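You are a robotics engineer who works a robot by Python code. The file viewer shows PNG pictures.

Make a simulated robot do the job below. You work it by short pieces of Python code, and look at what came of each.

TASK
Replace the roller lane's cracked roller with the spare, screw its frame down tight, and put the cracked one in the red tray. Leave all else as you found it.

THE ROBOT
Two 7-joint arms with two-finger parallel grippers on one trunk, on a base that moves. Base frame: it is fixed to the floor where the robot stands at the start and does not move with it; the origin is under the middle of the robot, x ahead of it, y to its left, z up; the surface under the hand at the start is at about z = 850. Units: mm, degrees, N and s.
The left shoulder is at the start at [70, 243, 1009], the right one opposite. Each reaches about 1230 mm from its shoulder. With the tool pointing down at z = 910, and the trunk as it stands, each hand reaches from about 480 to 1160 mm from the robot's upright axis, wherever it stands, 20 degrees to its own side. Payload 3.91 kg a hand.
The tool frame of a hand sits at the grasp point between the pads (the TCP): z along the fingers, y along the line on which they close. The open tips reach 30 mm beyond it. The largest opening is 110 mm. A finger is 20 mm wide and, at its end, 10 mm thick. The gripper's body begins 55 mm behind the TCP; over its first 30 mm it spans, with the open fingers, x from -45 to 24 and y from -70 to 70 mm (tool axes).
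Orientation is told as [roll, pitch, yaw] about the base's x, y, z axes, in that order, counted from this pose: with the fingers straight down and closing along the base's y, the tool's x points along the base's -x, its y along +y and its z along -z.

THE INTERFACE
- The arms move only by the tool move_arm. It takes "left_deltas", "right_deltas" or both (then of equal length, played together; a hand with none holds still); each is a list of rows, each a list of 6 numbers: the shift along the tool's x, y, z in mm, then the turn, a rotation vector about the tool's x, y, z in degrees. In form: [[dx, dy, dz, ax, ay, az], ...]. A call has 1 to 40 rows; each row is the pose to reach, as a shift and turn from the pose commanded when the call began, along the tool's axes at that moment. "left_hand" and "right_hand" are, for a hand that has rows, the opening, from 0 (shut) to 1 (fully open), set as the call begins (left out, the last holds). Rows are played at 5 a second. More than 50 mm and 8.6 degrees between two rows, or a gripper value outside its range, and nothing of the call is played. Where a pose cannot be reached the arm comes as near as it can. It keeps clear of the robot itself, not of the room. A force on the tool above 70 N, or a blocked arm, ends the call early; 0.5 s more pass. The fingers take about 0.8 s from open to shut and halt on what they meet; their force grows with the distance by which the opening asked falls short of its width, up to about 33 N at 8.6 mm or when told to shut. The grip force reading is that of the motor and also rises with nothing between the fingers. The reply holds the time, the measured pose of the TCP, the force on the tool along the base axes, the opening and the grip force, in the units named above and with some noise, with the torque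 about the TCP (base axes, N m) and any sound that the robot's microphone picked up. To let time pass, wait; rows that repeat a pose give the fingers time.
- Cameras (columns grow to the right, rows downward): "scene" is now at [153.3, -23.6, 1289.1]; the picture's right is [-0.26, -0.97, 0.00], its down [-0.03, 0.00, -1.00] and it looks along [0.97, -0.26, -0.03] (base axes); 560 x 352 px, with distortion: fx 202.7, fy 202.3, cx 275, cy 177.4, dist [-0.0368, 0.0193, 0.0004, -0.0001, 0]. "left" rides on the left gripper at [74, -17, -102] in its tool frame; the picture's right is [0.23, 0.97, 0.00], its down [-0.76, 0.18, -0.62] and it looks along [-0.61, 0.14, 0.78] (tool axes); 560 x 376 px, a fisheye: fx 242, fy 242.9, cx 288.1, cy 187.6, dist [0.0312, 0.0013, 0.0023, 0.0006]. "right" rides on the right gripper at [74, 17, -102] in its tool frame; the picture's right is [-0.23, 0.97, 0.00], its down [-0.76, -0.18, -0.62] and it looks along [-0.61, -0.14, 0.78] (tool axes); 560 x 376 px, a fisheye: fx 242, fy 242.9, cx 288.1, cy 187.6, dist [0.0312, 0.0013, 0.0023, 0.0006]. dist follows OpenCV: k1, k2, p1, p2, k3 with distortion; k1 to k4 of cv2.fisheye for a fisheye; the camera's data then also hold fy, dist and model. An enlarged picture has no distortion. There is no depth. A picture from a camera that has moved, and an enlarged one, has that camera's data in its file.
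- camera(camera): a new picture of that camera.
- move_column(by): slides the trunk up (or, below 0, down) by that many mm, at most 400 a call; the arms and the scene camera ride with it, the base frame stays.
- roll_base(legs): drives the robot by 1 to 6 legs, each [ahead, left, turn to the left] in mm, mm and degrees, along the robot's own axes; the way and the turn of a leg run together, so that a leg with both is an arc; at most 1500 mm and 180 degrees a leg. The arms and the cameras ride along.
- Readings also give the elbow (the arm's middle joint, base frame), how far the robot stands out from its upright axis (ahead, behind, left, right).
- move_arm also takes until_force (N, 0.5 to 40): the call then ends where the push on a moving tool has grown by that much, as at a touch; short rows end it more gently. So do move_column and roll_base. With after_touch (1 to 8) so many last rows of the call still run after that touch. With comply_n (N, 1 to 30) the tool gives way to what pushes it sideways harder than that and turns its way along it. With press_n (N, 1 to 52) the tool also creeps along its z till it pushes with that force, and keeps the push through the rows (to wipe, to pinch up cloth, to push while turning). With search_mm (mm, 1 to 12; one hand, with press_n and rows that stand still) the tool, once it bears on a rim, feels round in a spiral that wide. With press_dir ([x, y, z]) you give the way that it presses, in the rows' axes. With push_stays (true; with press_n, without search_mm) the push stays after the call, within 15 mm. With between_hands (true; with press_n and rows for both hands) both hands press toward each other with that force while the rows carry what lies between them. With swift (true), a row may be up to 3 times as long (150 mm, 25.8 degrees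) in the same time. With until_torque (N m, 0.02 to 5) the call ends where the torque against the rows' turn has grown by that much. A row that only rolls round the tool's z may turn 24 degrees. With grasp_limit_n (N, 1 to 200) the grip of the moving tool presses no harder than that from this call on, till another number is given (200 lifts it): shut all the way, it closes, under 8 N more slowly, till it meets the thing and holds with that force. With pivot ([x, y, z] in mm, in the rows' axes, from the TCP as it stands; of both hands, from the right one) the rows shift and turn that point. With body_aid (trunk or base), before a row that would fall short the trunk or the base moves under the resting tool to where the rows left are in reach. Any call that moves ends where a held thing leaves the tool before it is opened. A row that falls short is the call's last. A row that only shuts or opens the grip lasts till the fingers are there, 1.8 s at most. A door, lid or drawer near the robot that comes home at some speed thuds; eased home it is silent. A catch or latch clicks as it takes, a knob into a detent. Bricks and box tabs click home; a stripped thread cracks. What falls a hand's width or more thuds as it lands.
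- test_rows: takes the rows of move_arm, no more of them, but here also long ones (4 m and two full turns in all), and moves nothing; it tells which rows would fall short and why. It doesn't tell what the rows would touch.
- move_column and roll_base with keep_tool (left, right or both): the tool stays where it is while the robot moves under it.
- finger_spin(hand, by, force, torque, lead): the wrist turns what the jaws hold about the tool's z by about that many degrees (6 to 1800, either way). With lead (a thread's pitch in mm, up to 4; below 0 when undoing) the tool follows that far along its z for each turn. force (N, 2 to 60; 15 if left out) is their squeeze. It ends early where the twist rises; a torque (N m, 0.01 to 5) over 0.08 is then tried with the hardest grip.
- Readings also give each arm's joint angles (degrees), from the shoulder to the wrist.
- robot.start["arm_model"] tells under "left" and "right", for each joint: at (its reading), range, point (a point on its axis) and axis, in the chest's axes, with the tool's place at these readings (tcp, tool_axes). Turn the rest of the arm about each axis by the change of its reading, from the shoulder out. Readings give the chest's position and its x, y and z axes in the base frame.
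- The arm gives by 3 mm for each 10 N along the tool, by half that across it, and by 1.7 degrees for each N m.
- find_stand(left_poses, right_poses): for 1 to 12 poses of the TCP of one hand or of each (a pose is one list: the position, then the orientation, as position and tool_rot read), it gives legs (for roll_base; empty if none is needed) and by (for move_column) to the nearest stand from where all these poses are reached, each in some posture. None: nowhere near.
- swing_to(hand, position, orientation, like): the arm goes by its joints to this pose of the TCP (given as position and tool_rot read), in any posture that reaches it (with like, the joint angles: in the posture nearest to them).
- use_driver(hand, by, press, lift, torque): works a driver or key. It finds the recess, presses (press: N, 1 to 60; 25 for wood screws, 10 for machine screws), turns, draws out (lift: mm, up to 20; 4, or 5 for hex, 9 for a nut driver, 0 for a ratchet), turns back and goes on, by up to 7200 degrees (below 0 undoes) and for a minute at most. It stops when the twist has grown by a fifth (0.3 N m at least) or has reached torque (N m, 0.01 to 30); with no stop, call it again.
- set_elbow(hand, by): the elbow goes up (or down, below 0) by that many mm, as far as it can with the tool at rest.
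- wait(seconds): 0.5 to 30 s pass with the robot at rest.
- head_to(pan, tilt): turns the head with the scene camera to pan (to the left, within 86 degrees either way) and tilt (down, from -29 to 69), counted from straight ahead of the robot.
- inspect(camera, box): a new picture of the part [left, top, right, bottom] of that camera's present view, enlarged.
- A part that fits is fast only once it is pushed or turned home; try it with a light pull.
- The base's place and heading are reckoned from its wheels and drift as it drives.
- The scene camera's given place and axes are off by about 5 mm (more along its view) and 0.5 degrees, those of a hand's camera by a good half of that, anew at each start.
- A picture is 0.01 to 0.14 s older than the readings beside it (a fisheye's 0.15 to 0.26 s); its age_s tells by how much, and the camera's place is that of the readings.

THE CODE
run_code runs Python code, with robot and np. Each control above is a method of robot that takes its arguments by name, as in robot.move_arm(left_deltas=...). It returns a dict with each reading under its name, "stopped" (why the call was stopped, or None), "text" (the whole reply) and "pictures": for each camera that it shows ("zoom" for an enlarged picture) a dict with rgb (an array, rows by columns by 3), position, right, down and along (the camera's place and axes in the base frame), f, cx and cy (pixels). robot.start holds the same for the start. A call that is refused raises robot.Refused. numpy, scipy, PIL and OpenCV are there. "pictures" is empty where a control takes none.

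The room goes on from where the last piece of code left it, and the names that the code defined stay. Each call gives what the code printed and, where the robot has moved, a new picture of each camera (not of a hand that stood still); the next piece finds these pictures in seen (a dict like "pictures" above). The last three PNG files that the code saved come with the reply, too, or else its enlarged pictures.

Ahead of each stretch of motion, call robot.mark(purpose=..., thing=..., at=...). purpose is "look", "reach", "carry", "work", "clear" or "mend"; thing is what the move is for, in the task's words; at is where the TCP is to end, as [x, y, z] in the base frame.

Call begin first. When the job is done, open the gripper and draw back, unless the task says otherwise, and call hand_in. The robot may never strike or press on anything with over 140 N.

Request:
begin()

```text
The code runs in /workdir/runs/start0.
time: 0.0
left_position: [740.8, 368.1, 1062.9]
left_tool_rot: [0.0, 0.2, 0.1]
left_ft_force: [-0.2, -1.1, 0.5]
left_moment: [0.0, -0.01, 0.0]
left_opening: 110.1
left_grasp_force: 0.0
left_joint angles: [92.7, 56.1, -65.6, 101.6, 97.0, -115.3, 47.4]
left_elbow: [397.4, 672.2, 1038.2]
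right_position: [771.7, -264.0, 1115.6]
right_tool_rot: [0.0, 0.1, 0.0]
right_ft_force: [0.1, 0.5, 0.5]
right_moment: [-0.01, -0.02, -0.03]
right_opening: 109.9
right_grasp_force: 0.1
right_joint angles: [99.9, 45.5, -70.4, 95.5, 100.0, -115.3, 53.4]
right_elbow: [467.9, -604.0, 1089.6]
trunk travel left (down, up): [-454.0, 486.0]
robot x, y, heading: [-2.5, -0.9, -0.0]
stands out: [839.0, 270.0, 768.0, 698.0]
chest position: [10.0, 0.6, 1008.2]
chest axes: [[1.0, 0.0, -0.0097], [0.0, 1.0, -0.0007], [0.0097, 0.0007, 1.0]]
head pan, tilt: [-15.1, 1.0]
at 0 s; pictures: scene, right, left
```

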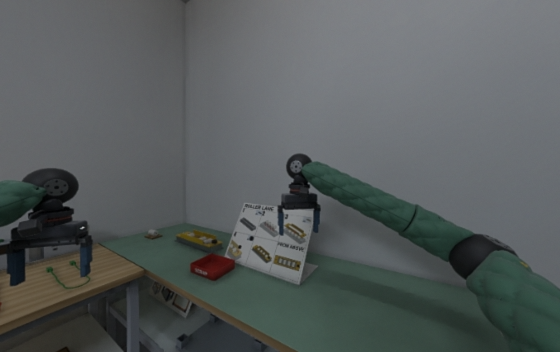

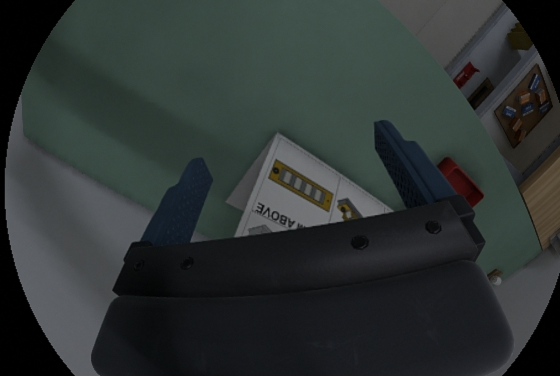

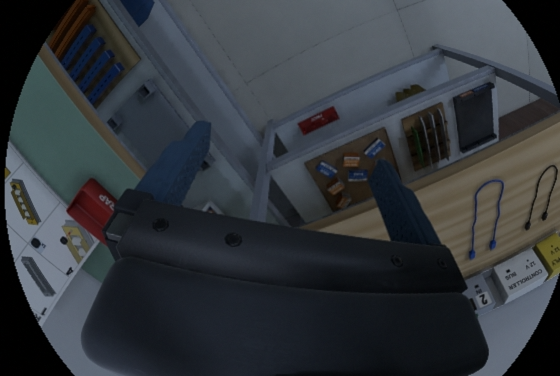

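```python
print(robot.start.keys())
print(robot.start["arm_model"])
r=robot.inspect(camera="scene", box=[215,190,325,290])
r2=robot.inspect(camera="scene", box=[135,210,245,290])
print(r["text"])
```

```text
dict_keys(['stopped', 'text', 'time', 'left_position', 'left_tool_rot', 'left_ft_force', 'left_moment', 'left_opening', 'left_grasp_force', 'left_joint angles', 'left_elbow', 'right_position', 'right_tool_rot', 'right_ft_force', 'right_moment', 'right_opening', 'right_grasp_force', 'right_joint angles', 'right_elbow', 'trunk travel left (down, up)', 'robot x, y, heading', 'stands out', 'chest position', 'chest axes', 'head pan, tilt', 'pictures', 'arm_model'])
{'left': {'at': [92.67, 56.12, -65.64, 101.62, 96.95, -115.33, 47.38], 'range': [[-66.0, 170.0], [-23.0, 147.0], [-147.0, 147.0], [2.0, 144.0], [-164.0, 164.0], [-115.0, 115.0], [-172.0, 172.0]], 'point': [[60.2, 155.2, 1.4], [60.2, 241.8, 1.5], [150.5, 376.5, 6.7], [388.3, 671.9, 35.6], [510.6, 592.1, 110.2], [715.9, 366.4, 258.9], [717.0, 366.5, 204.0]], 'axis': [[0.0, -1.0, -0.0007], [-0.0562, -0.0007, 0.9984], [-0.5565, -0.8302, -0.0319], [0.3931, -0.2293, -0.8904], [-0.6048, 0.6649, -0.4383], [-0.735, -0.6779, -0.0141], [-0.0182, -0.001, 0.9998]], 'slides': [False, False, False, False, False, False, False], 'tcp': [719.4, 366.6, 69.0], 'tool_axes': [[-0.9998, -0.001, -0.0182], [-0.001, 1.0, 0.001], [0.0182, 0.001, -0.9998]]}, 'right': {'at': [99.91, 45.51, -70.39, 95.54, 99.96, -115.35, 53.42], 'range': [[-66.0, 170.0], [-23.0, 147.0], [-147.0, 147.0], [2.0, 144.0], [-164.0, 164.0], [-115.0, 115.0], [-172.0, 172.0]], 'point': [[60.2, -156.6, 1.2], [60.2, -243.2, 1.2], [172.0, -358.9, 21.7], [455.2, -604.5, 86.5], [567.5, -512.6, 162.8], [747.6, -266.3, 311.6], [748.6, -266.2, 256.6]], 'axis': [[0.0, -1.0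, -0.0007], [0.1816, 0.0007, -0.9834], [0.6892, -0.7134, 0.1268], [-0.4065, -0.2358, 0.8827], [0.5305, 0.7256, 0.4382], [0.8029, -0.5959, 0.0146], [0.0185, 0.0003, -0.9998]], 'slides': [False, False, False, False, False, False, False], 'tcp': [751.1, -266.2, 121.6], 'tool_axes': [[-0.9998, 0.0, -0.0185], [0.0, 1.0, 0.0003], [0.0185, 0.0003, -0.9998]]}}
3.45 times; it has an f, cx and cy of its own
at 0 s; pictures: 002_zoom.png, 003_zoom.png
```

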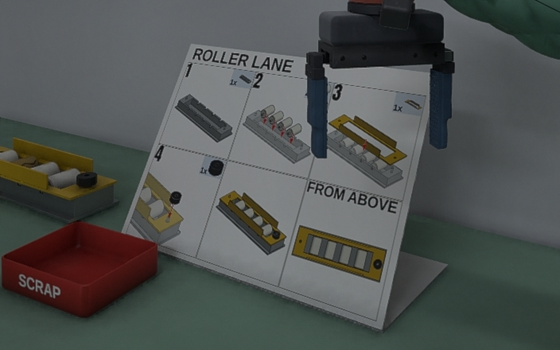

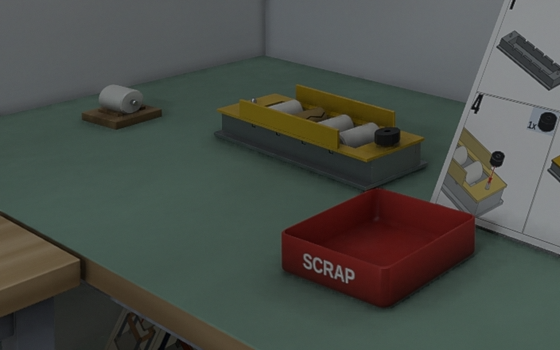

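```python
from PIL import Image
import cv2
def save(p,name,scale=2):
    im=Image.fromarray(p['rgb'] if isinstance(p,dict) else p)
    im=im.resize((int(im.width*scale),int(im.height*scale)),Image.BICUBIC); im.save(name)
Z={}
def zoom(cam,box,name,scale=2):
    r=robot.inspect(camera=cam,box=box)
    p=r['pictures']['zoom']; Z[name]=p; save(p,name+'.png',scale); return p
p=zoom('scene',[170,220,230,258],'lane0')
print({k:v for k,v in p.items() if k!='rgb'})
p=zoom('scene',[222,198,288,242],'card0')
p=zoom('scene',[220,230,286,275],'card1')
print({k:v for k,v in robot.start['pictures']['scene'].items() if k!='rgb'})
```

```text
{'position': array([ 153.3,  -23.6, 1289.1]), 'right': array([-0.2604, -0.9655,  0.0032]), 'down': array([-0.0266,  0.0039, -0.9996]), 'along': array([ 0.9651, -0.2604, -0.0267]), 'f': 1821.0, 'cx': 959.8, 'cy': -384.4, 'age_s': 0.03}
{'position': array([ 153.3,  -23.6, 1289.1]), 'right': array([-0.2604, -0.9655,  0.0032]), 'down': array([-0.0266,  0.0039, -0.9996]), 'along': array([ 0.9651, -0.2604, -0.0267]), 'f': 202.7, 'cx': 275.0, 'cy': 177.4, 'fy': 202.3, 'dist': array([-0.0368,  0.0193,  0.0004, -0.0001,  0.    ]), 'model': 'radial', 'age_s': 0.03}
at 0 s; pictures: lane0.png, card0.png, card1.png
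```

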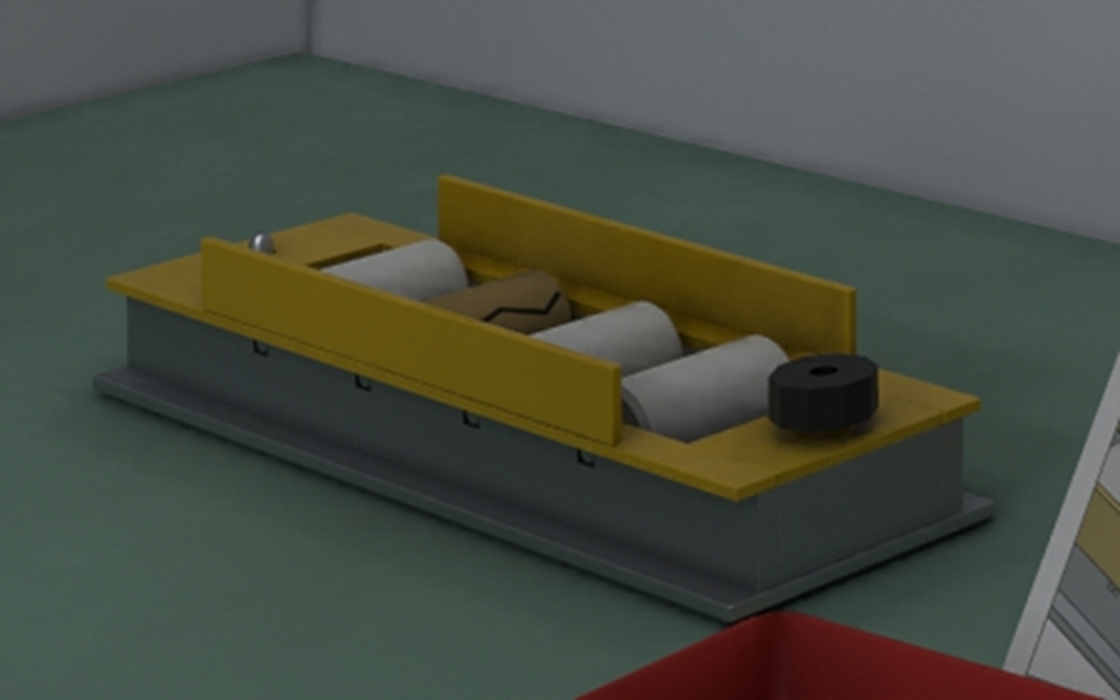

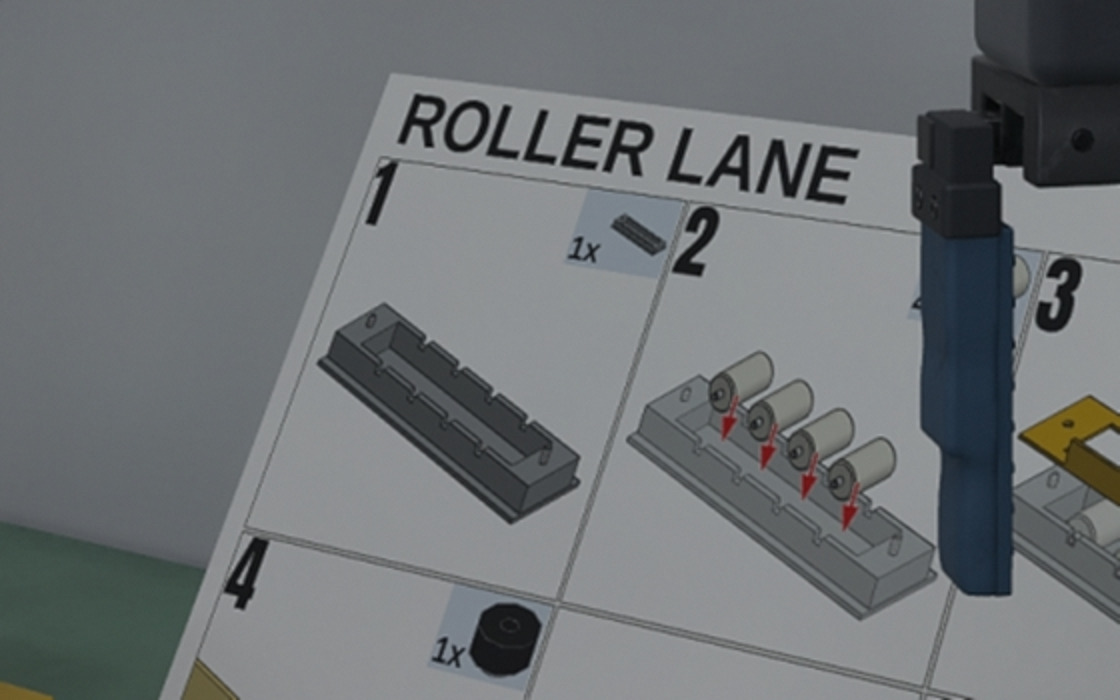

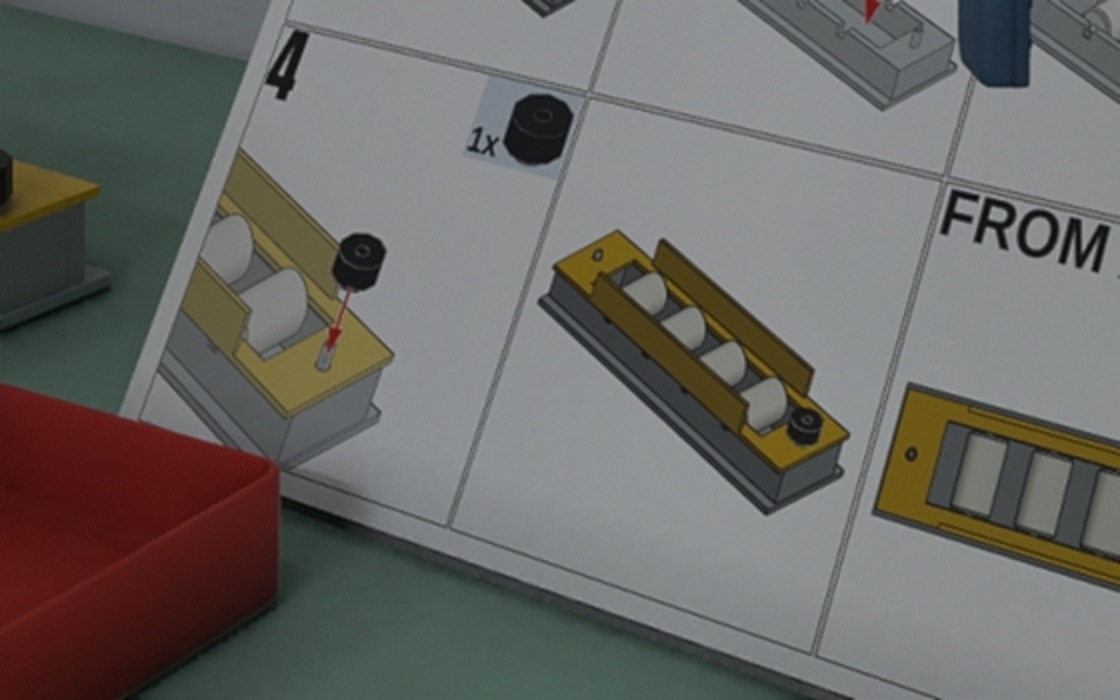

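```python
p=zoom('scene',[270,212,320,250],'card2')
p=zoom('scene',[266,240,312,275],'card3')
p=zoom('scene',[138,224,170,244],'spare0')
def ray(p,u,v):
    if p.get('model')=='radial':
        K=np.array([[p['f'],0,p['cx']],[0,p['fy'],p['cy']],[0,0,1]])
        xy=cv2.undistortPoints(np.array([[[u,v]]],float),K,np.array(p['dist']))[0,0]
    elif p.get('model'):
        K=np.array([[p['f'],0,p['cx']],[0,p['fy'],p['cy']],[0,0,1]])
        xy=cv2.fisheye.undistortPoints(np.array([[[u,v]]],float),K,np.array(p['dist']))[0,0]
    else: xy=[(u-p['cx'])/p['f'],(v-p['cy'])/p['f']]
    d=xy[0]*np.array(p['right'])+xy[1]*np.array(p['down'])+np.array(p['along'])
    return np.array(p['position'],float),d/np.linalg.norm(d)
def hit(p,u,v,z,s=1):
    if s!=1: u=(u+.5)/s-.5; v=(v+.5)/s-.5
    o,d=ray(p,u,v); return o+d*(z-o[2])/d[2]
np.set_printoptions(precision=1,suppress=True)
L=Z['lane0']
for n,(u,v) in dict(a=(94,388),b=(732,619),c=(993,515)).items(): print(n,hit(L,u,v,850,2))
S=robot.start['pictures']['scene']
for n,(u,v) in dict(spare=(152,237),tray1=(191,271),tray2=(214,280),tray3=(235,267),card1=(299,285),card2=(318,266),card3=(225,256),edge1=(296,351),edge2=(146,276),edge3=(99,243),corner=(186,224),wood=(145,272),wood2=(0,322),back=(470,290)).items(): print(n,hit(S,u,v,850))
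print(robot.start['pictures']['left'].get('model'))
```

```text
a [1534.4  262.1  850. ]
b [1271.1   36.7  850. ]
c [1335.1  -38.9  850. ]
spare [1654.7  425.4  850. ]
tray1 [1094.1  105.7  850. ]
tray2 [991.8   5.  850. ]
tray3 [1085.8  -85.5  850. ]
card1 [ 871.  -315.2  850. ]
card2 [ 997.4 -460.9  850. ]
card3 [1223.1  -43.7  850. ]
edge1 [ 600.5 -199.   850. ]
edge2 [1093.3  283.1  850. ]
edge3 [1604.6  702.7  850. ]
corner [1966.9  259.5  850. ]
wood [1132.4  299.4  850. ]
wood2 [928.6 593.8 850. ]
back [ 672.7 -920.8  850. ]
fisheye
at 0 s; pictures: card2.png, card3.png, spare0.png
```

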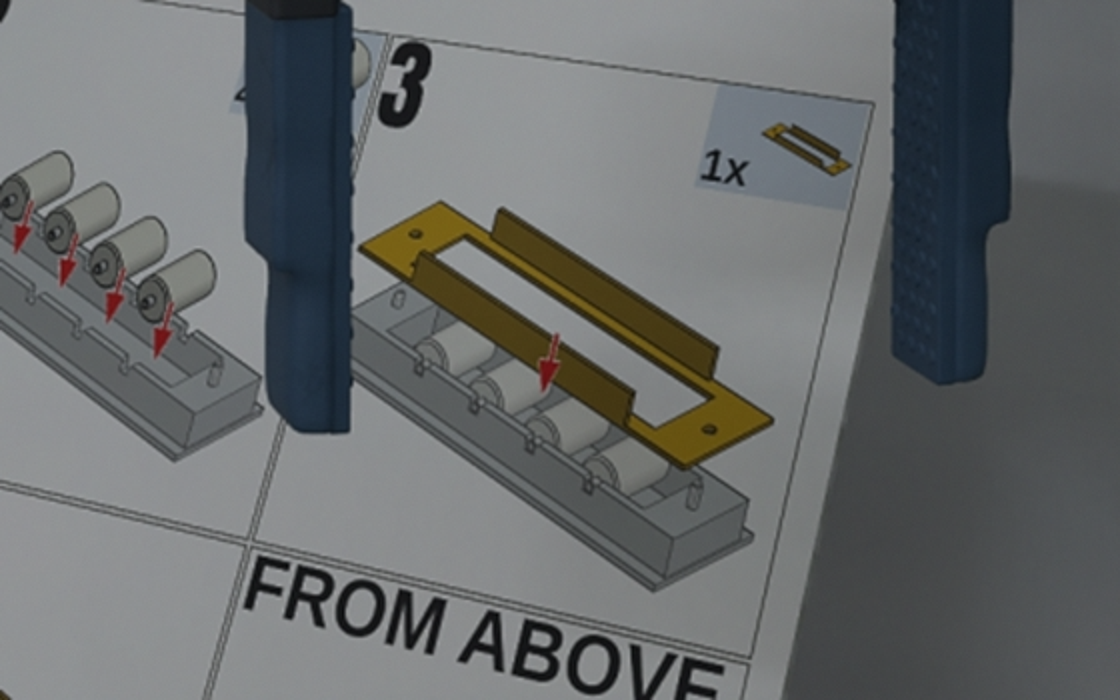

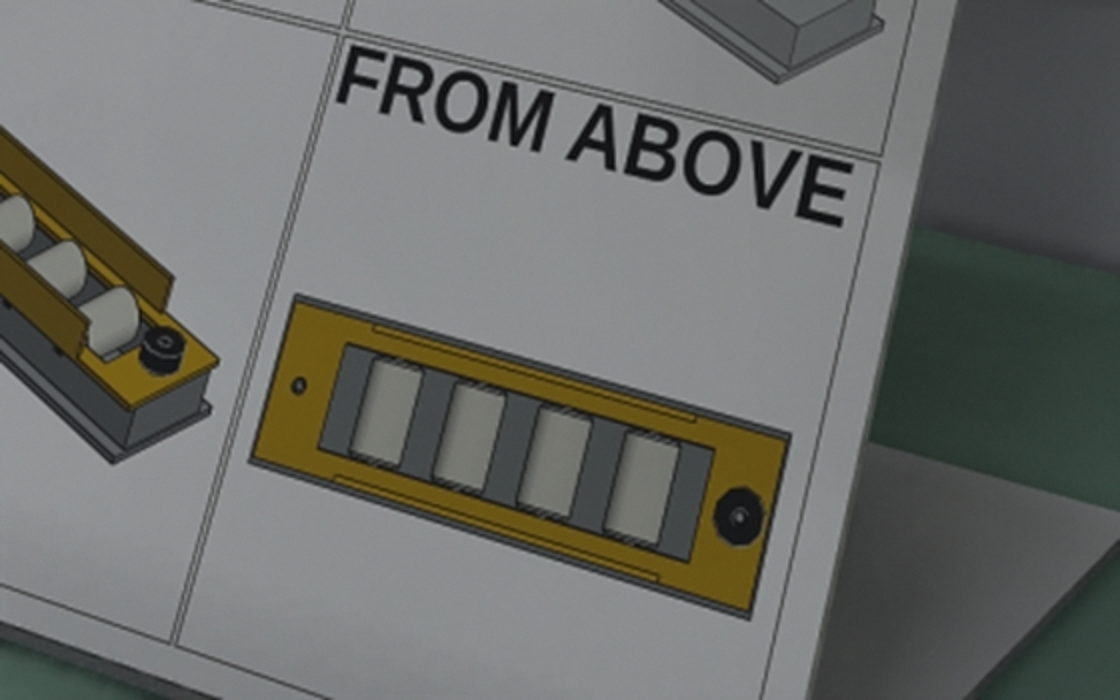

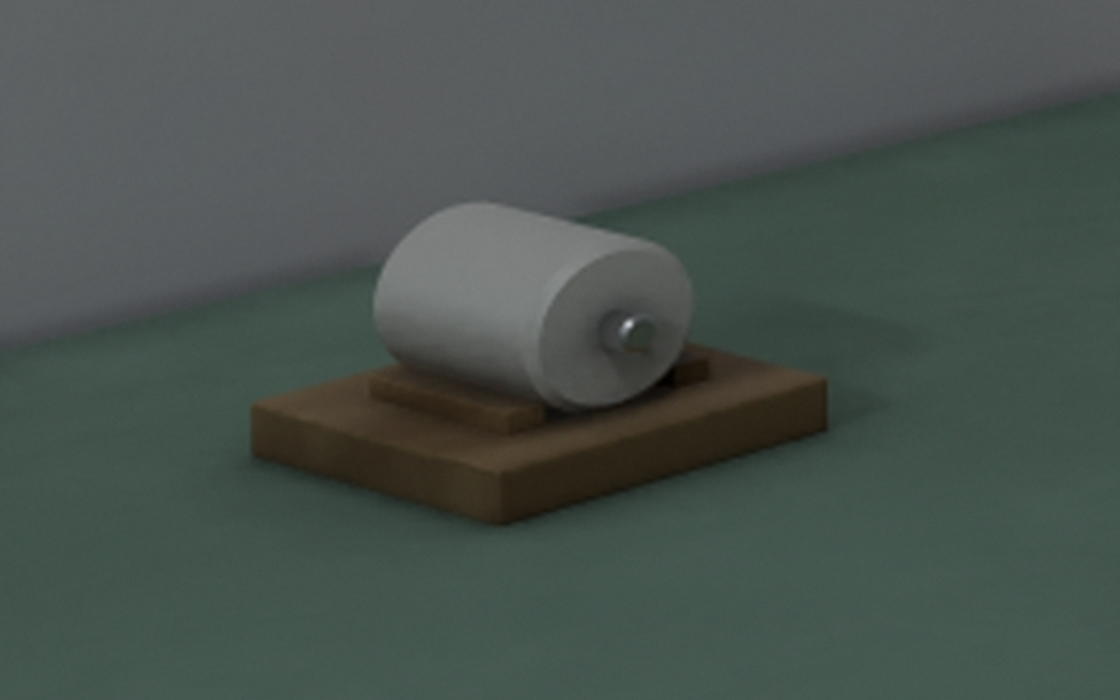

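```python
robot.mark(purpose="look",thing="roller lane and the floor before the bench",at=[771.7,-264,1115.6])
r=robot.head_to(pan=12,tilt=35)
print(r['text'])
p=robot.camera(camera='scene')['pictures']['scene']; Z['s1']=p; save(p,'s1.png',2)
print({k:v for k,v in p.items() if k!='rgb'})
```

```text
time: 1.4
left_position: [740.8, 368.2, 1063.2]
left_tool_rot: [0.0, 0.2, 0.1]
left_ft_force: [-0.6, -0.6, -0.1]
left_moment: [0.02, 0.06, -0.02]
left_opening: 110.1
left_grasp_force: 0.1
left_joint angles: [92.7, 56.1, -65.6, 101.6, 97.0, -115.4, 47.4]
left_elbow: [399.2, 672.9, 1042.2]
right_position: [771.8, -264.0, 1115.2]
right_tool_rot: [0.0, 0.1, 0.0]
right_ft_force: [0.0, -0.3, 1.1]
right_moment: [-0.02, 0.01, 0.04]
right_opening: 109.9
right_grasp_force: 0.2
right_joint angles: [99.9, 45.5, -70.4, 95.5, 100.0, -115.4, 53.4]
right_elbow: [467.9, -604.0, 1089.6]
trunk travel left (down, up): [-454.0, 486.0]
robot x, y, heading: [-2.5, -0.9, -0.0]
stands out: [839.0, 270.0, 768.0, 697.0]
chest position: [10.0, 0.6, 1008.2]
chest axes: [[1.0, 0.0, -0.0097], [0.0, 1.0, -0.0007], [0.0097, 0.0007, 1.0]]
head pan, tilt: [11.9, 35.0]
{'position': array([ 151. ,   19.6, 1232.6]), 'right': array([ 0.2, -1. , -0. ]), 'down': array([-0.6, -0.1, -0.8]), 'along': array([ 0.8,  0.2, -0.6]), 'f': 202.7, 'cx': 275.0, 'cy': 177.4, 'fy': 202.3, 'dist': array([-0.,  0.,  0., -0.,  0.]), 'model': 'radial', 'age_s': 0.023}
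at 1 s; pictures: scene, s1.png
```

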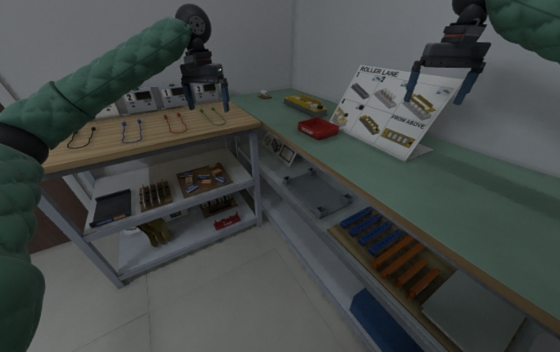

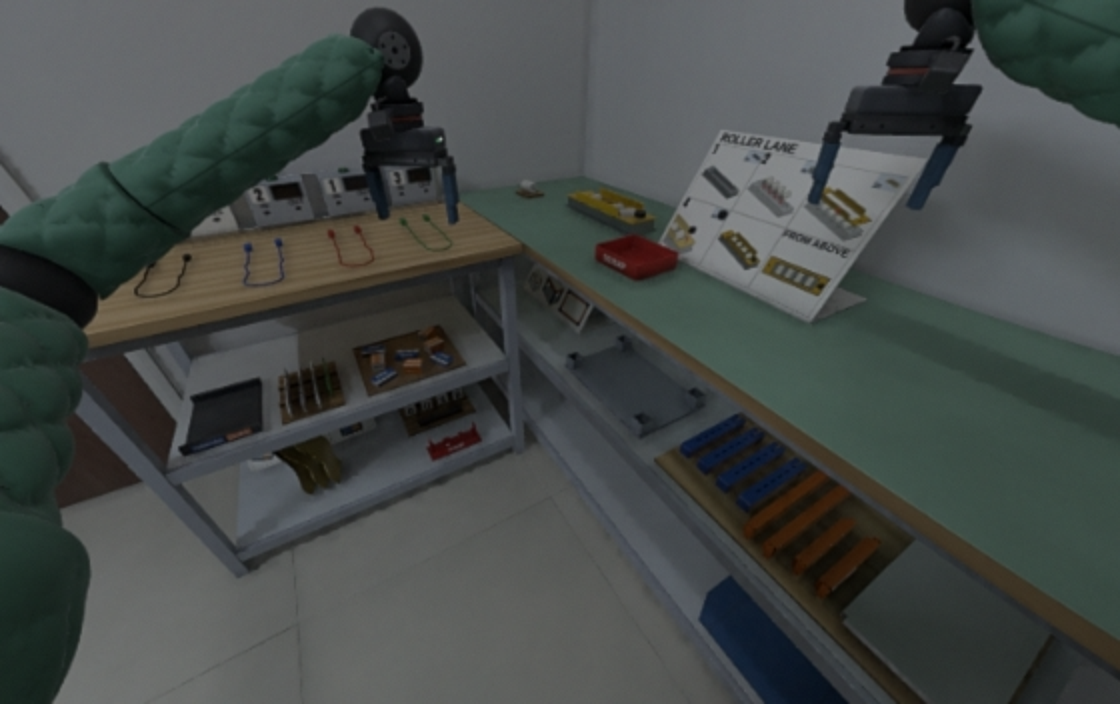

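```python
np.set_printoptions(precision=2,suppress=True)
S1=Z['s1']
for n,(u,v,z) in dict(woodcorner=(523,245,850),woodL=(90,337,850),woodback=(462,204,850),ge1=(540,256,850),ge2=(800,433,850),ge3=(1115,622,850),leg=(520,452,0),leg2=(240,576,0),shelf=(680,660,0),cardc=(812,322,850),cardb=(866,298,850),spare=(526,198,850),tray=(638,281,850),corner=(585,176,850),box3=(410,208,850),box2=(280,226,850)).items(): print(n,hit(S1,u,v,z,2))
def tri(rays):
    A=np.zeros((3,3));b=np.zeros(3)
    for o,d in rays:
        M=np.eye(3)-np.outer(d,d);A+=M;b+=M@o
    x=np.linalg.solve(A,b)
    return x,[round(float(np.linalg.norm(np.cross(x-o,d))),2) for o,d in rays]
def rayS(p,u,v,s=2): return ray(p,(u+.5)/s-.5,(v+.5)/s-.5)
R0=robot.start['pictures']['right']
print(tri([rayS(S1,812,322),ray(R0,277,131),ray(S,299,285)]))
print(tri([rayS(S1,866,298),ray(R0,224,202),ray(S,318,266)]))
p=zoom('scene',[250,75,350,145],'z1')
p=zoom('right',[200,100,500,260],'zr1')
```

```text
woodcorner [1151.77  305.41  850.  ]
woodL [563.83 939.05 850.  ]
woodback [1496.3   616.96  850.  ]
ge1 [1086.01  243.98  850.  ]
ge2 [ 571.98 -220.33  850.  ]
ge3 [ 396.04 -410.7   850.  ]
leg [1174.59  359.55    0.  ]
leg2 [ 533.29 1053.43    0.  ]
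shelf [ 589.21 -225.96    0.  ]
cardc [ 879.35 -323.26  850.  ]
cardb [1008.23 -464.52  850.  ]
spare [1615.6   419.44  850.  ]
tray [989.52   0.76 850.  ]
corner [2025.79  261.71  850.  ]
box3 [1417.71  772.29  850.  ]
box2 [1169.  1072.6  850. ]
(array([ 854.64, -307.05,  862.44]), [4.35, 5.61, 2.3])
(array([ 981.42, -449.25,  860.24]), [1.64, 3.14, 3.17])
at 1 s; pictures: z1.png, zr1.png
```

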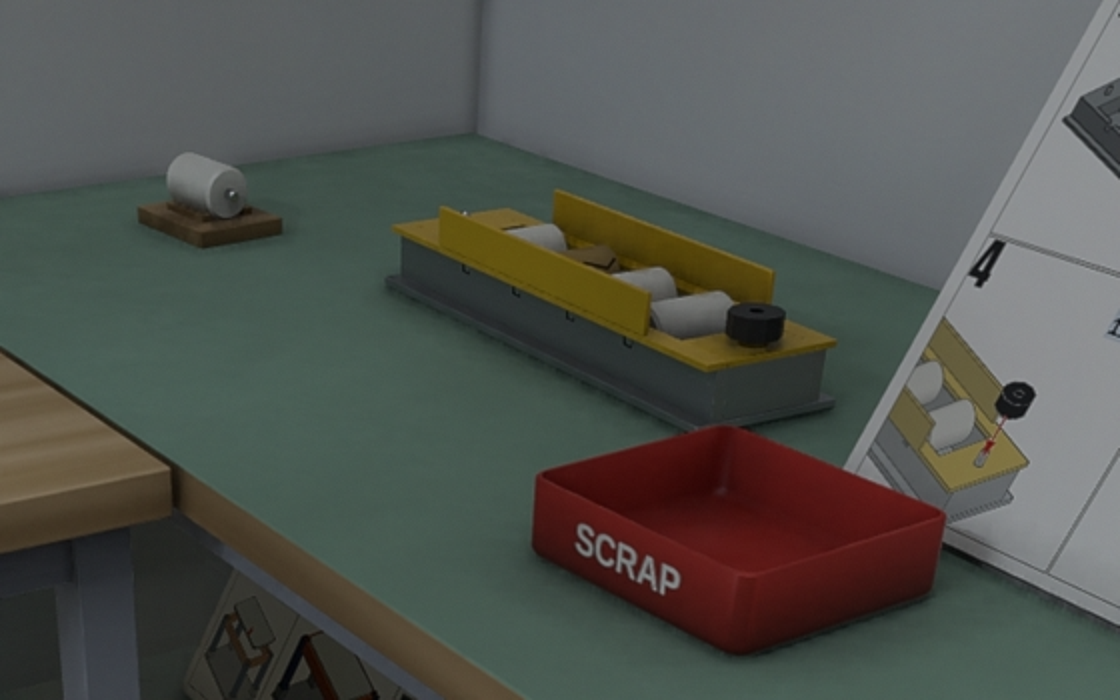

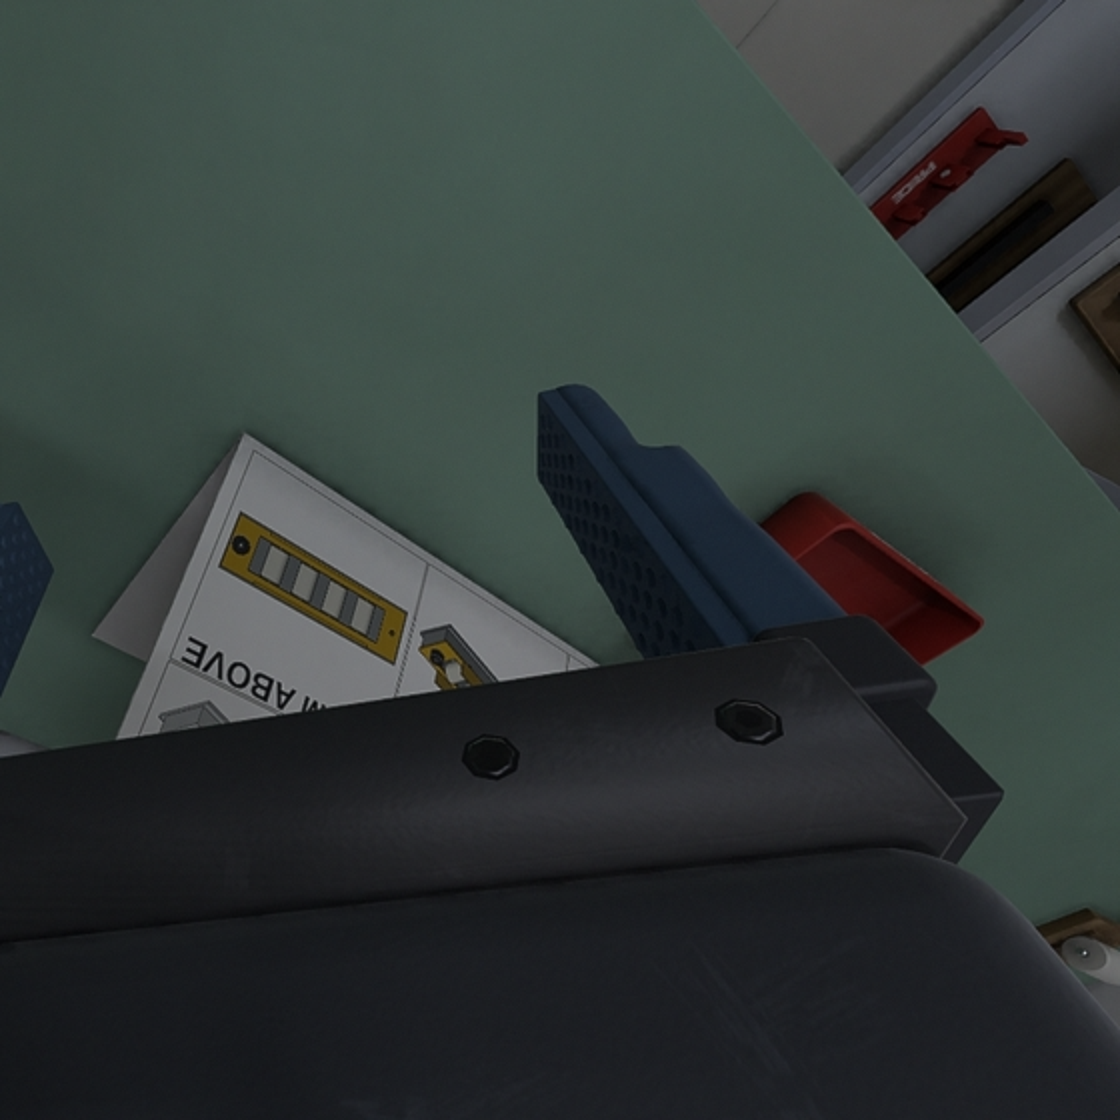

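```python
r=robot.find_stand(left_poses=[[1660,410,900,0,0,43],[1660,410,1000,0,0,43],[1450,130,910,0,0,-47],[1434,112,930,0,0,43],[1090,10,900,0,0,-47]],right_poses=[[1325,15,920,0,0,0],[1325,15,1000,0,0,0]])
print(r['text'])
r=robot.find_stand(left_poses=[[1760,410,900,0,0,43],[1760,410,1000,0,0,43],[1450,130,910,0,0,-47],[1434,112,930,0,0,43],[1090,10,900,0,0,-47]],right_poses=[[1325,15,920,0,0,0],[1325,15,1000,0,0,0]])
print(r['text'])
r=robot.test_rows(left_deltas=[[0,0,50,0,0,0]])
print(r)
```

```text
legs: [[750.0, 300.0, 0.0], [0.0, 0.0, -15.0]]
by: 0.0
legs: [[750.0, 300.0, 0.0], [0.0, 0.0, -30.0]]
by: 0.0
{'stopped': None, 'text': 'every row is in reach', 'every row is in reach': '', 'pictures': {}}
at 1 s; pictures: scene
```

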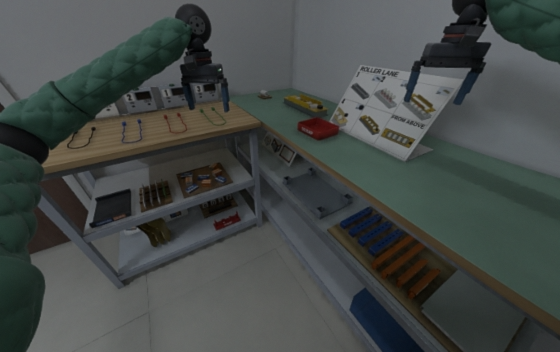

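```python
def hitplane(o,d,p0,n): return o+d*np.dot(p0-o,n)/np.dot(d,n)
n=np.array([1223-871,-44+315,0.]);n/=np.linalg.norm(n)
print(n,np.degrees(np.arctan2(n[1],n[0])))
print(hitplane(*rayS(S1,925,158),np.array([879,-323,850.]),n))
cl=hit(S1,657,243,850,2);print(cl)
print(hitplane(*rayS(S1,722,129),cl,n))
print(hitplane(*rayS(Z['card0'],391,73),np.array([1223,-44,850.]),n))
```

```text
[0.79 0.61 0.  ] 37.5921834821387
[ 949.75 -414.9  1120.88]
[1240.96  -41.47  850.  ]
[1332.37 -160.19 1115.45]
[1307.34 -153.55 1114.25]
at 1 s; pictures: none, as the robot has not moved
```

```python
robot.mark(purpose="reach",thing="thumb nut on the roller lane's frame",at=[1325,15,930])
r=robot.move_column(by=220)
r=robot.head_to(pan=10,tilt=52)
print(r['text'])
p=robot.camera(camera='scene')['pictures']['scene']; Z['s2']=p; save(p,'s2.png',2)
print({k:v for k,v in p.items() if k!='rgb'})
```

```text
time: 5.8
left_position: [740.7, 368.3, 1282.7]
left_tool_rot: [0.0, 0.2, 0.1]
left_ft_force: [0.0, -0.3, 0.2]
left_moment: [0.03, -0.01, 0.01]
left_opening: 110.1
left_grasp_force: 0.2
left_joint angles: [92.3, 56.2, -65.3, 101.9, 97.0, -115.4, 47.5]
left_elbow: [399.6, 672.5, 1260.0]
right_position: [773.8, -263.9, 1334.8]
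right_tool_rot: [0.0, 0.1, 0.0]
right_ft_force: [-0.2, -0.1, 0.2]
right_moment: [-0.02, 0.0, -0.03]
right_opening: 109.9
right_grasp_force: 0.1
right_joint angles: [99.6, 45.7, -70.1, 95.9, 99.9, -115.5, 53.6]
right_elbow: [462.8, -602.8, 1307.1]
trunk travel left (down, up): [-674.0, 266.0]
robot x, y, heading: [-2.5, -0.9, -0.0]
stands out: [839.0, 270.0, 769.0, 699.0]
chest position: [12.5, 0.7, 1230.1]
chest axes: [[1.0, 0.0, -0.0098], [0.0, 1.0, -0.0007], [0.0098, 0.0007, 1.0]]
head pan, tilt: [10.0, 51.9]
{'position': array([ 140.2,   14.4, 1428.9]), 'right': array([ 0.17, -0.98, -0.  ]), 'down': array([-0.78, -0.14, -0.61]), 'along': array([ 0.6 ,  0.11, -0.79]), 'f': 202.7, 'cx': 275.0, 'cy': 177.4, 'fy': 202.3, 'dist': array([-0.04,  0.02,  0.  , -0.  ,  0.  ]), 'model': 'radial', 'age_s': 0.036}
at 6 s; pictures: scene, right, left, s2.png
```

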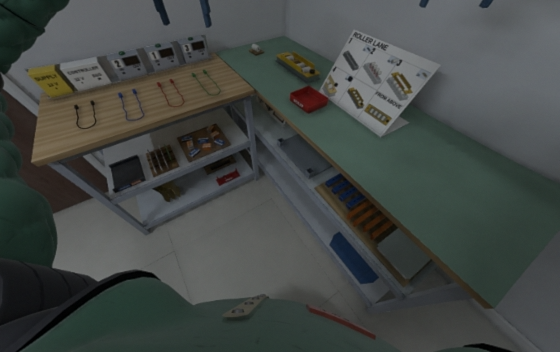

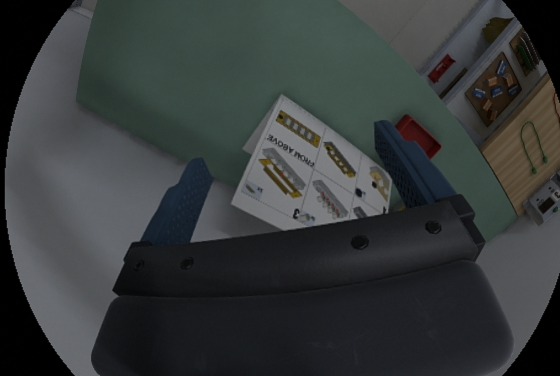

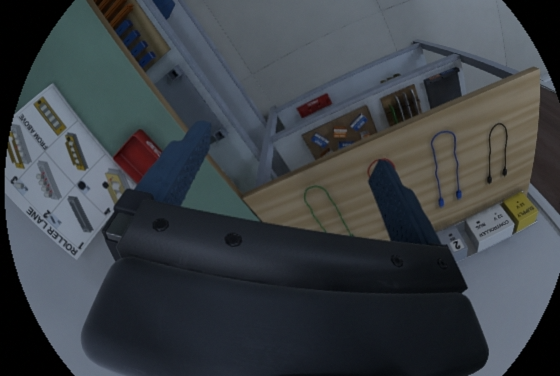

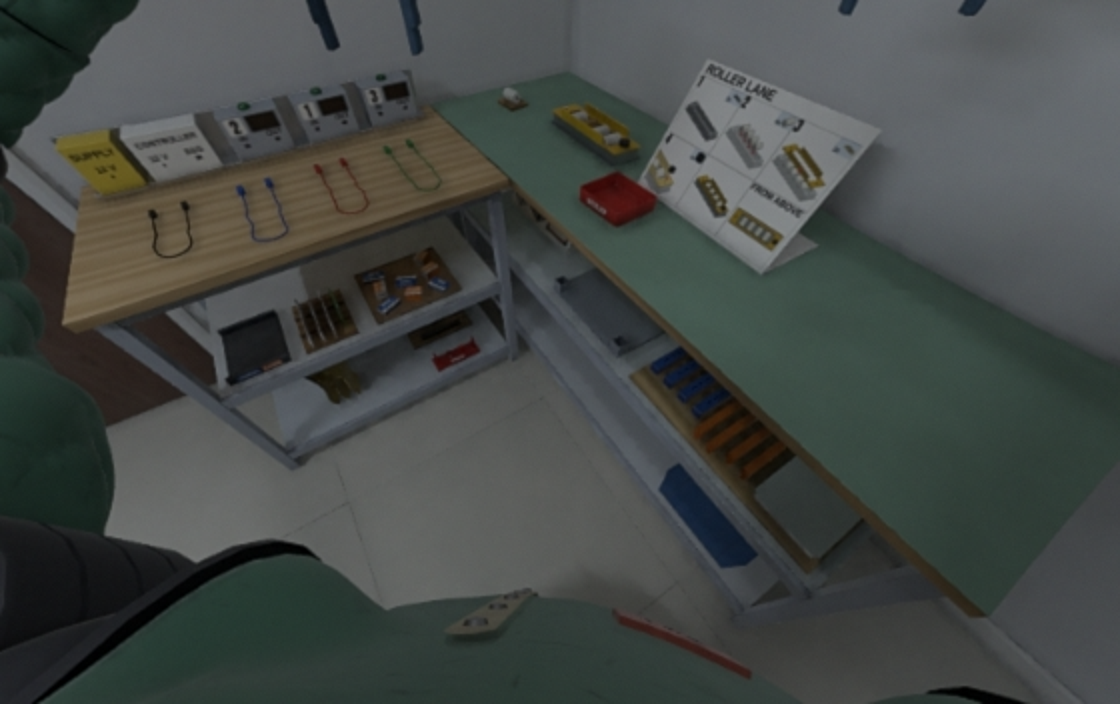

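```python
S2=Z['s2']
for n,(u,v,z) in dict(woodcorner=(509,180,850),woodL=(63,324,850),ge2=(985,616,850),leg=(514,361,0),leg2=(293,470,0),gleg=(742,622,0),f1=(550,597,150),f2=(390,608,150),f3=(750,675,150),f4=(800,700,150),spare=(511,111,850),corner=(570,71,850),back=(1115,372,850)).items(): print(n,hit(S2,u,v,z,2))
p=zoom('scene',[240,35,330,90],'z2')
p=zoom('scene',[270,45,330,85],'z2b')
th=np.radians(43);U=np.array([np.cos(th),np.sin(th)]);V=np.array([-np.sin(th),np.cos(th)])
C=np.array([1145,303.])
T=C-395*U+385*V;print(T)
a=np.radians(-20);Vm=np.array([[np.sin(a),-(1-np.cos(a))],[1-np.cos(a),np.sin(a)]])/a
leg=np.linalg.solve(Vm,T-np.array([-2.5,-.9]));print(leg)
```

```text
woodcorner [1153.1  307.9  850. ]
woodL [ 490.75 1038.    850.  ]
ge2 [ 276.09 -495.59  850.  ]
leg [1161.48  358.35    0.  ]
leg2 [ 529.92 1049.59    0.  ]
gleg [ 330.21 -530.37    0.  ]
f1 [281.11  41.83 150.  ]
f2 [178.55 464.84 150.  ]
f3 [ 198.63 -480.76  150.  ]
f4 [ 170.88 -594.01  150.  ]
spare [1598.04  408.85  850.  ]
corner [2019.3   265.28  850.  ]
back [ 711.85 -882.82  850.  ]
[593.55 315.18]
[534.81 416.9 ]
at 6 s; pictures: z2.png, z2b.png
```

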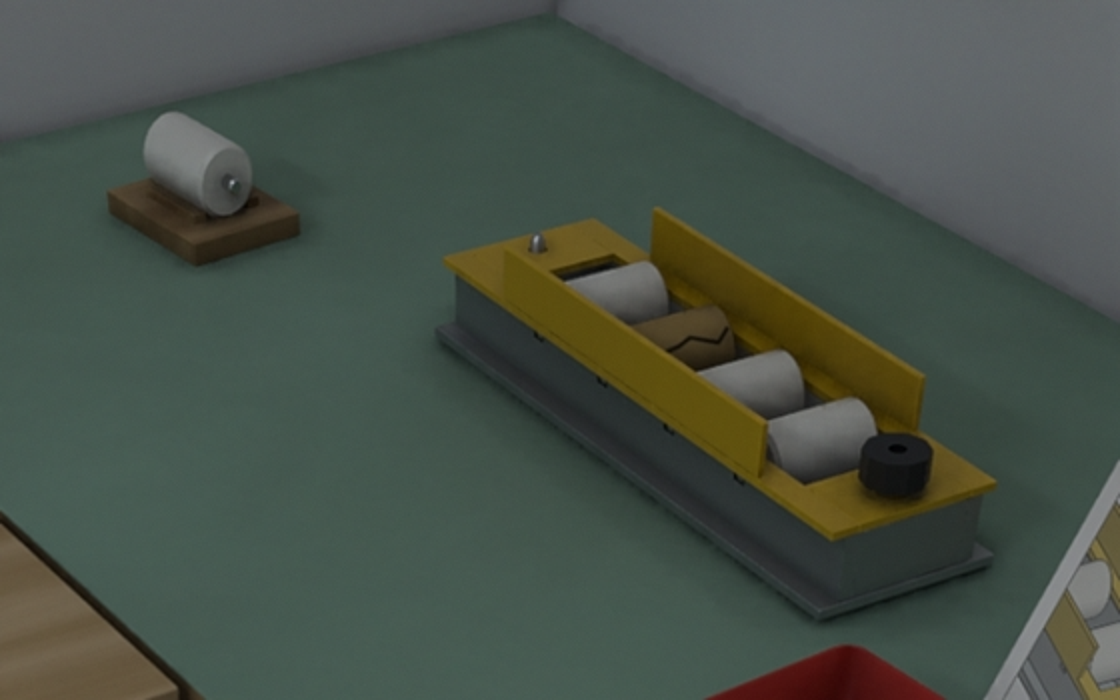

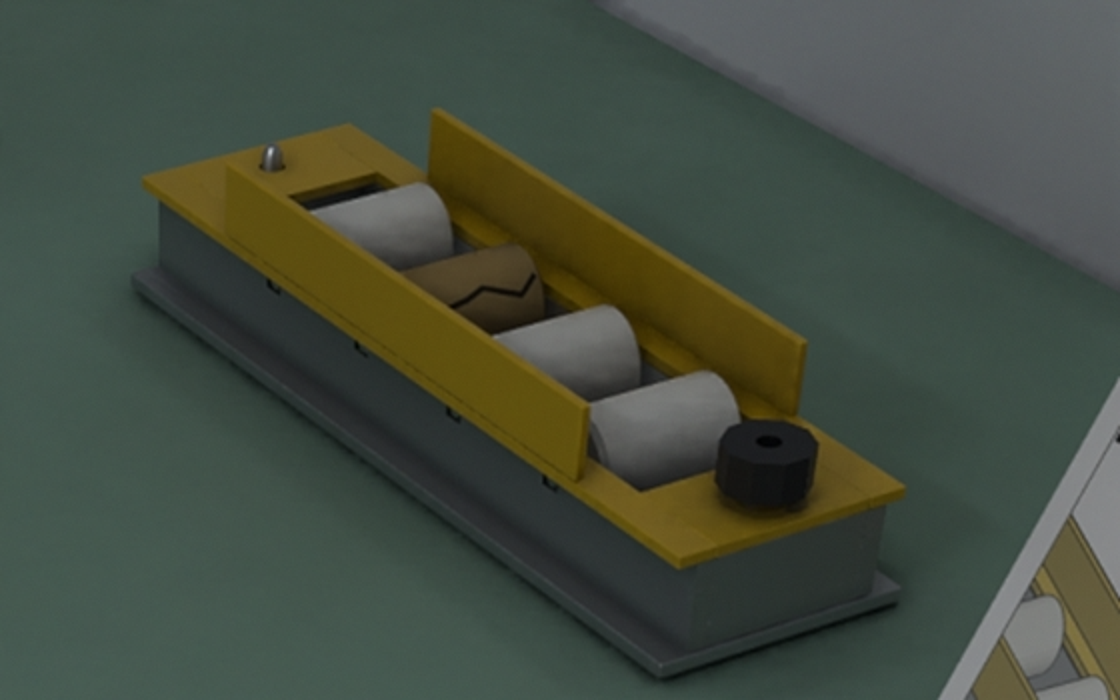

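```python
r=robot.roll_base(legs=[[float(leg[0]),float(leg[1]),-20]])
print(r['text'])
p=robot.camera(camera='scene')['pictures']['scene']; Z['s3']=p; save(p,'s3.png',2)
print({k:v for k,v in p.items() if k!='rgb'})
```

```text
time: 12.2
left_position: [1412.4, 400.5, 1283.2]
left_tool_rot: [0.1, 0.1, -20.5]
left_ft_force: [-1.0, -0.4, -0.3]
left_moment: [-0.01, -0.02, 0.0]
left_opening: 110.1
left_grasp_force: 0.2
left_joint angles: [92.3, 56.3, -65.3, 102.0, 97.0, -115.4, 47.6]
left_elbow: [1200.7, 806.0, 1261.1]
right_position: [1222.4, -204.7, 1335.6]
right_tool_rot: [-0.1, 0.0, -20.6]
right_ft_force: [-0.3, -0.1, -0.7]
right_moment: [0.01, 0.0, 0.0]
right_opening: 109.9
right_grasp_force: 0.0
right_joint angles: [99.7, 45.7, -70.1, 95.9, 100.0, -115.5, 53.7]
right_elbow: [813.7, -416.3, 1311.1]
trunk travel left (down, up): [-675.0, 265.0]
robot x, y, heading: [592.4, 313.2, -20.7]
stands out: [838.0, 270.0, 769.0, 699.0]
chest position: [602.8, 311.4, 1229.2]
chest axes: [[0.9363, -0.3512, -0.0092], [0.3512, 0.9363, -0.0005], [0.0088, -0.0027, 1.0]]
head pan, tilt: [10.0, 51.9]
{'position': array([ 727.5,  278.7, 1429. ]), 'right': array([-0.18, -0.98, -0.  ]), 'down': array([-0.78,  0.15, -0.61]), 'along': array([ 0.6 , -0.11, -0.79]), 'f': 202.7, 'cx': 275.0, 'cy': 177.4, 'fy': 202.3, 'dist': array([-0.04,  0.02,  0.  , -0.  ,  0.  ]), 'model': 'radial', 'age_s': 0.024}
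at 12 s; pictures: scene, right, left, s3.png
```

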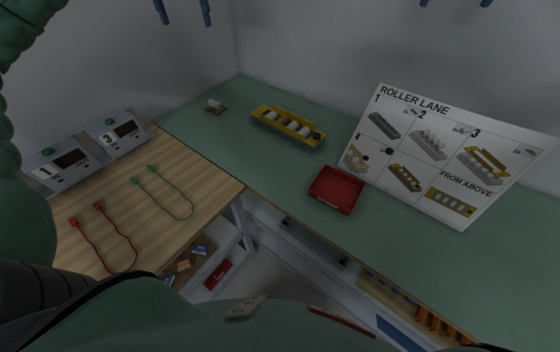

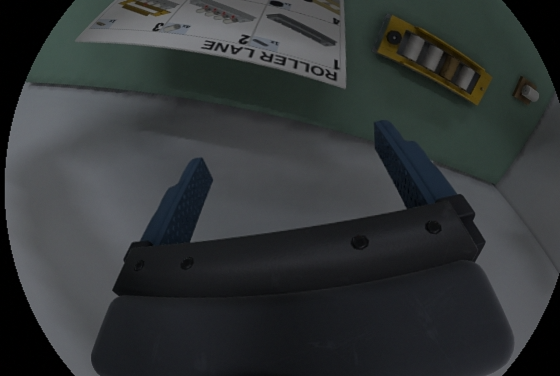

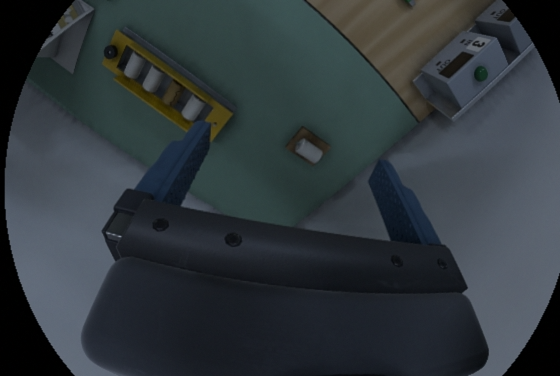

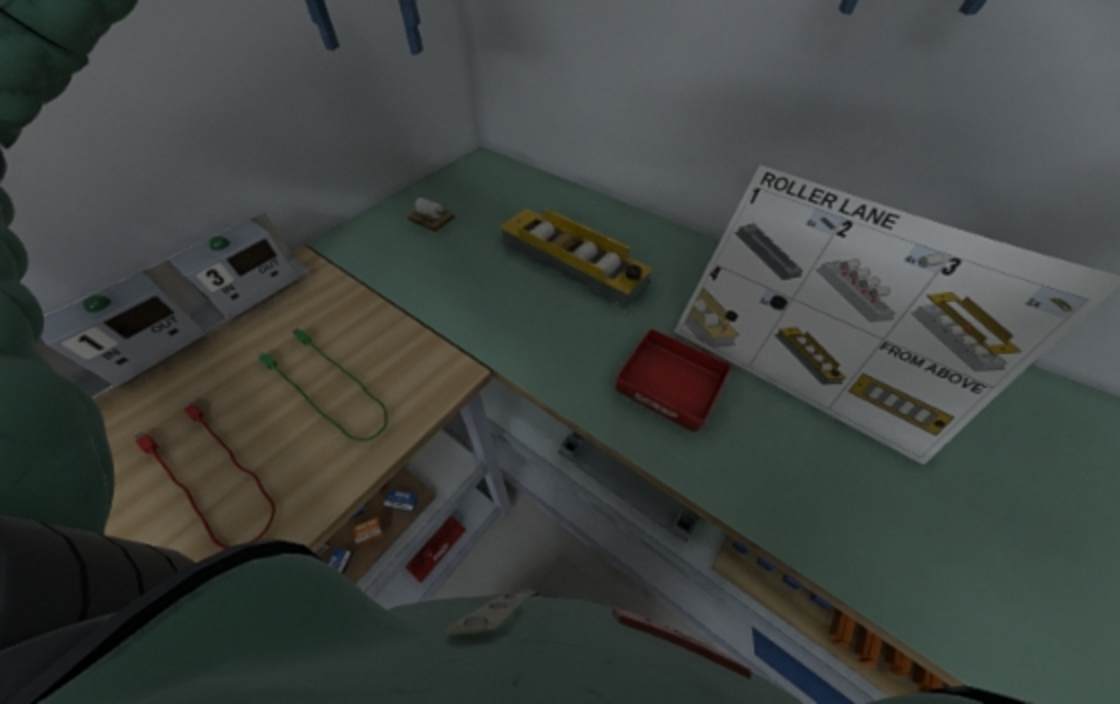

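```python
def zoom(cam,box,name,scale=2,gain=None):
    r=robot.inspect(camera=cam,box=[float(b) for b in box])
    p=r['pictures']['zoom']; Z[name]=p
    a=p['rgb'].astype(float)/255
    a=np.clip(a/np.percentile(a,99.8),0,1)**0.75
    save((a*255).astype(np.uint8),name+'.png',scale); print(name,p['rgb'].shape,p['f'],p['position']); return p
p=zoom('scene',[243,98,333,156],'ls')
p=zoom('right',[370,5,500,110],'lr')
p=zoom('left',[95,20,240,145],'ll')
```

```text
ls (350, 560, 3) 1207.2 [ 727.5  278.7 1429. ]
lr (560, 560, 3) 490.0 [1159.3 -163.  1437.6]
ll (560, 560, 3) 548.4 [1337.1  409.1 1384.8]
at 12 s; pictures: ls.png, lr.png, ll.png
```

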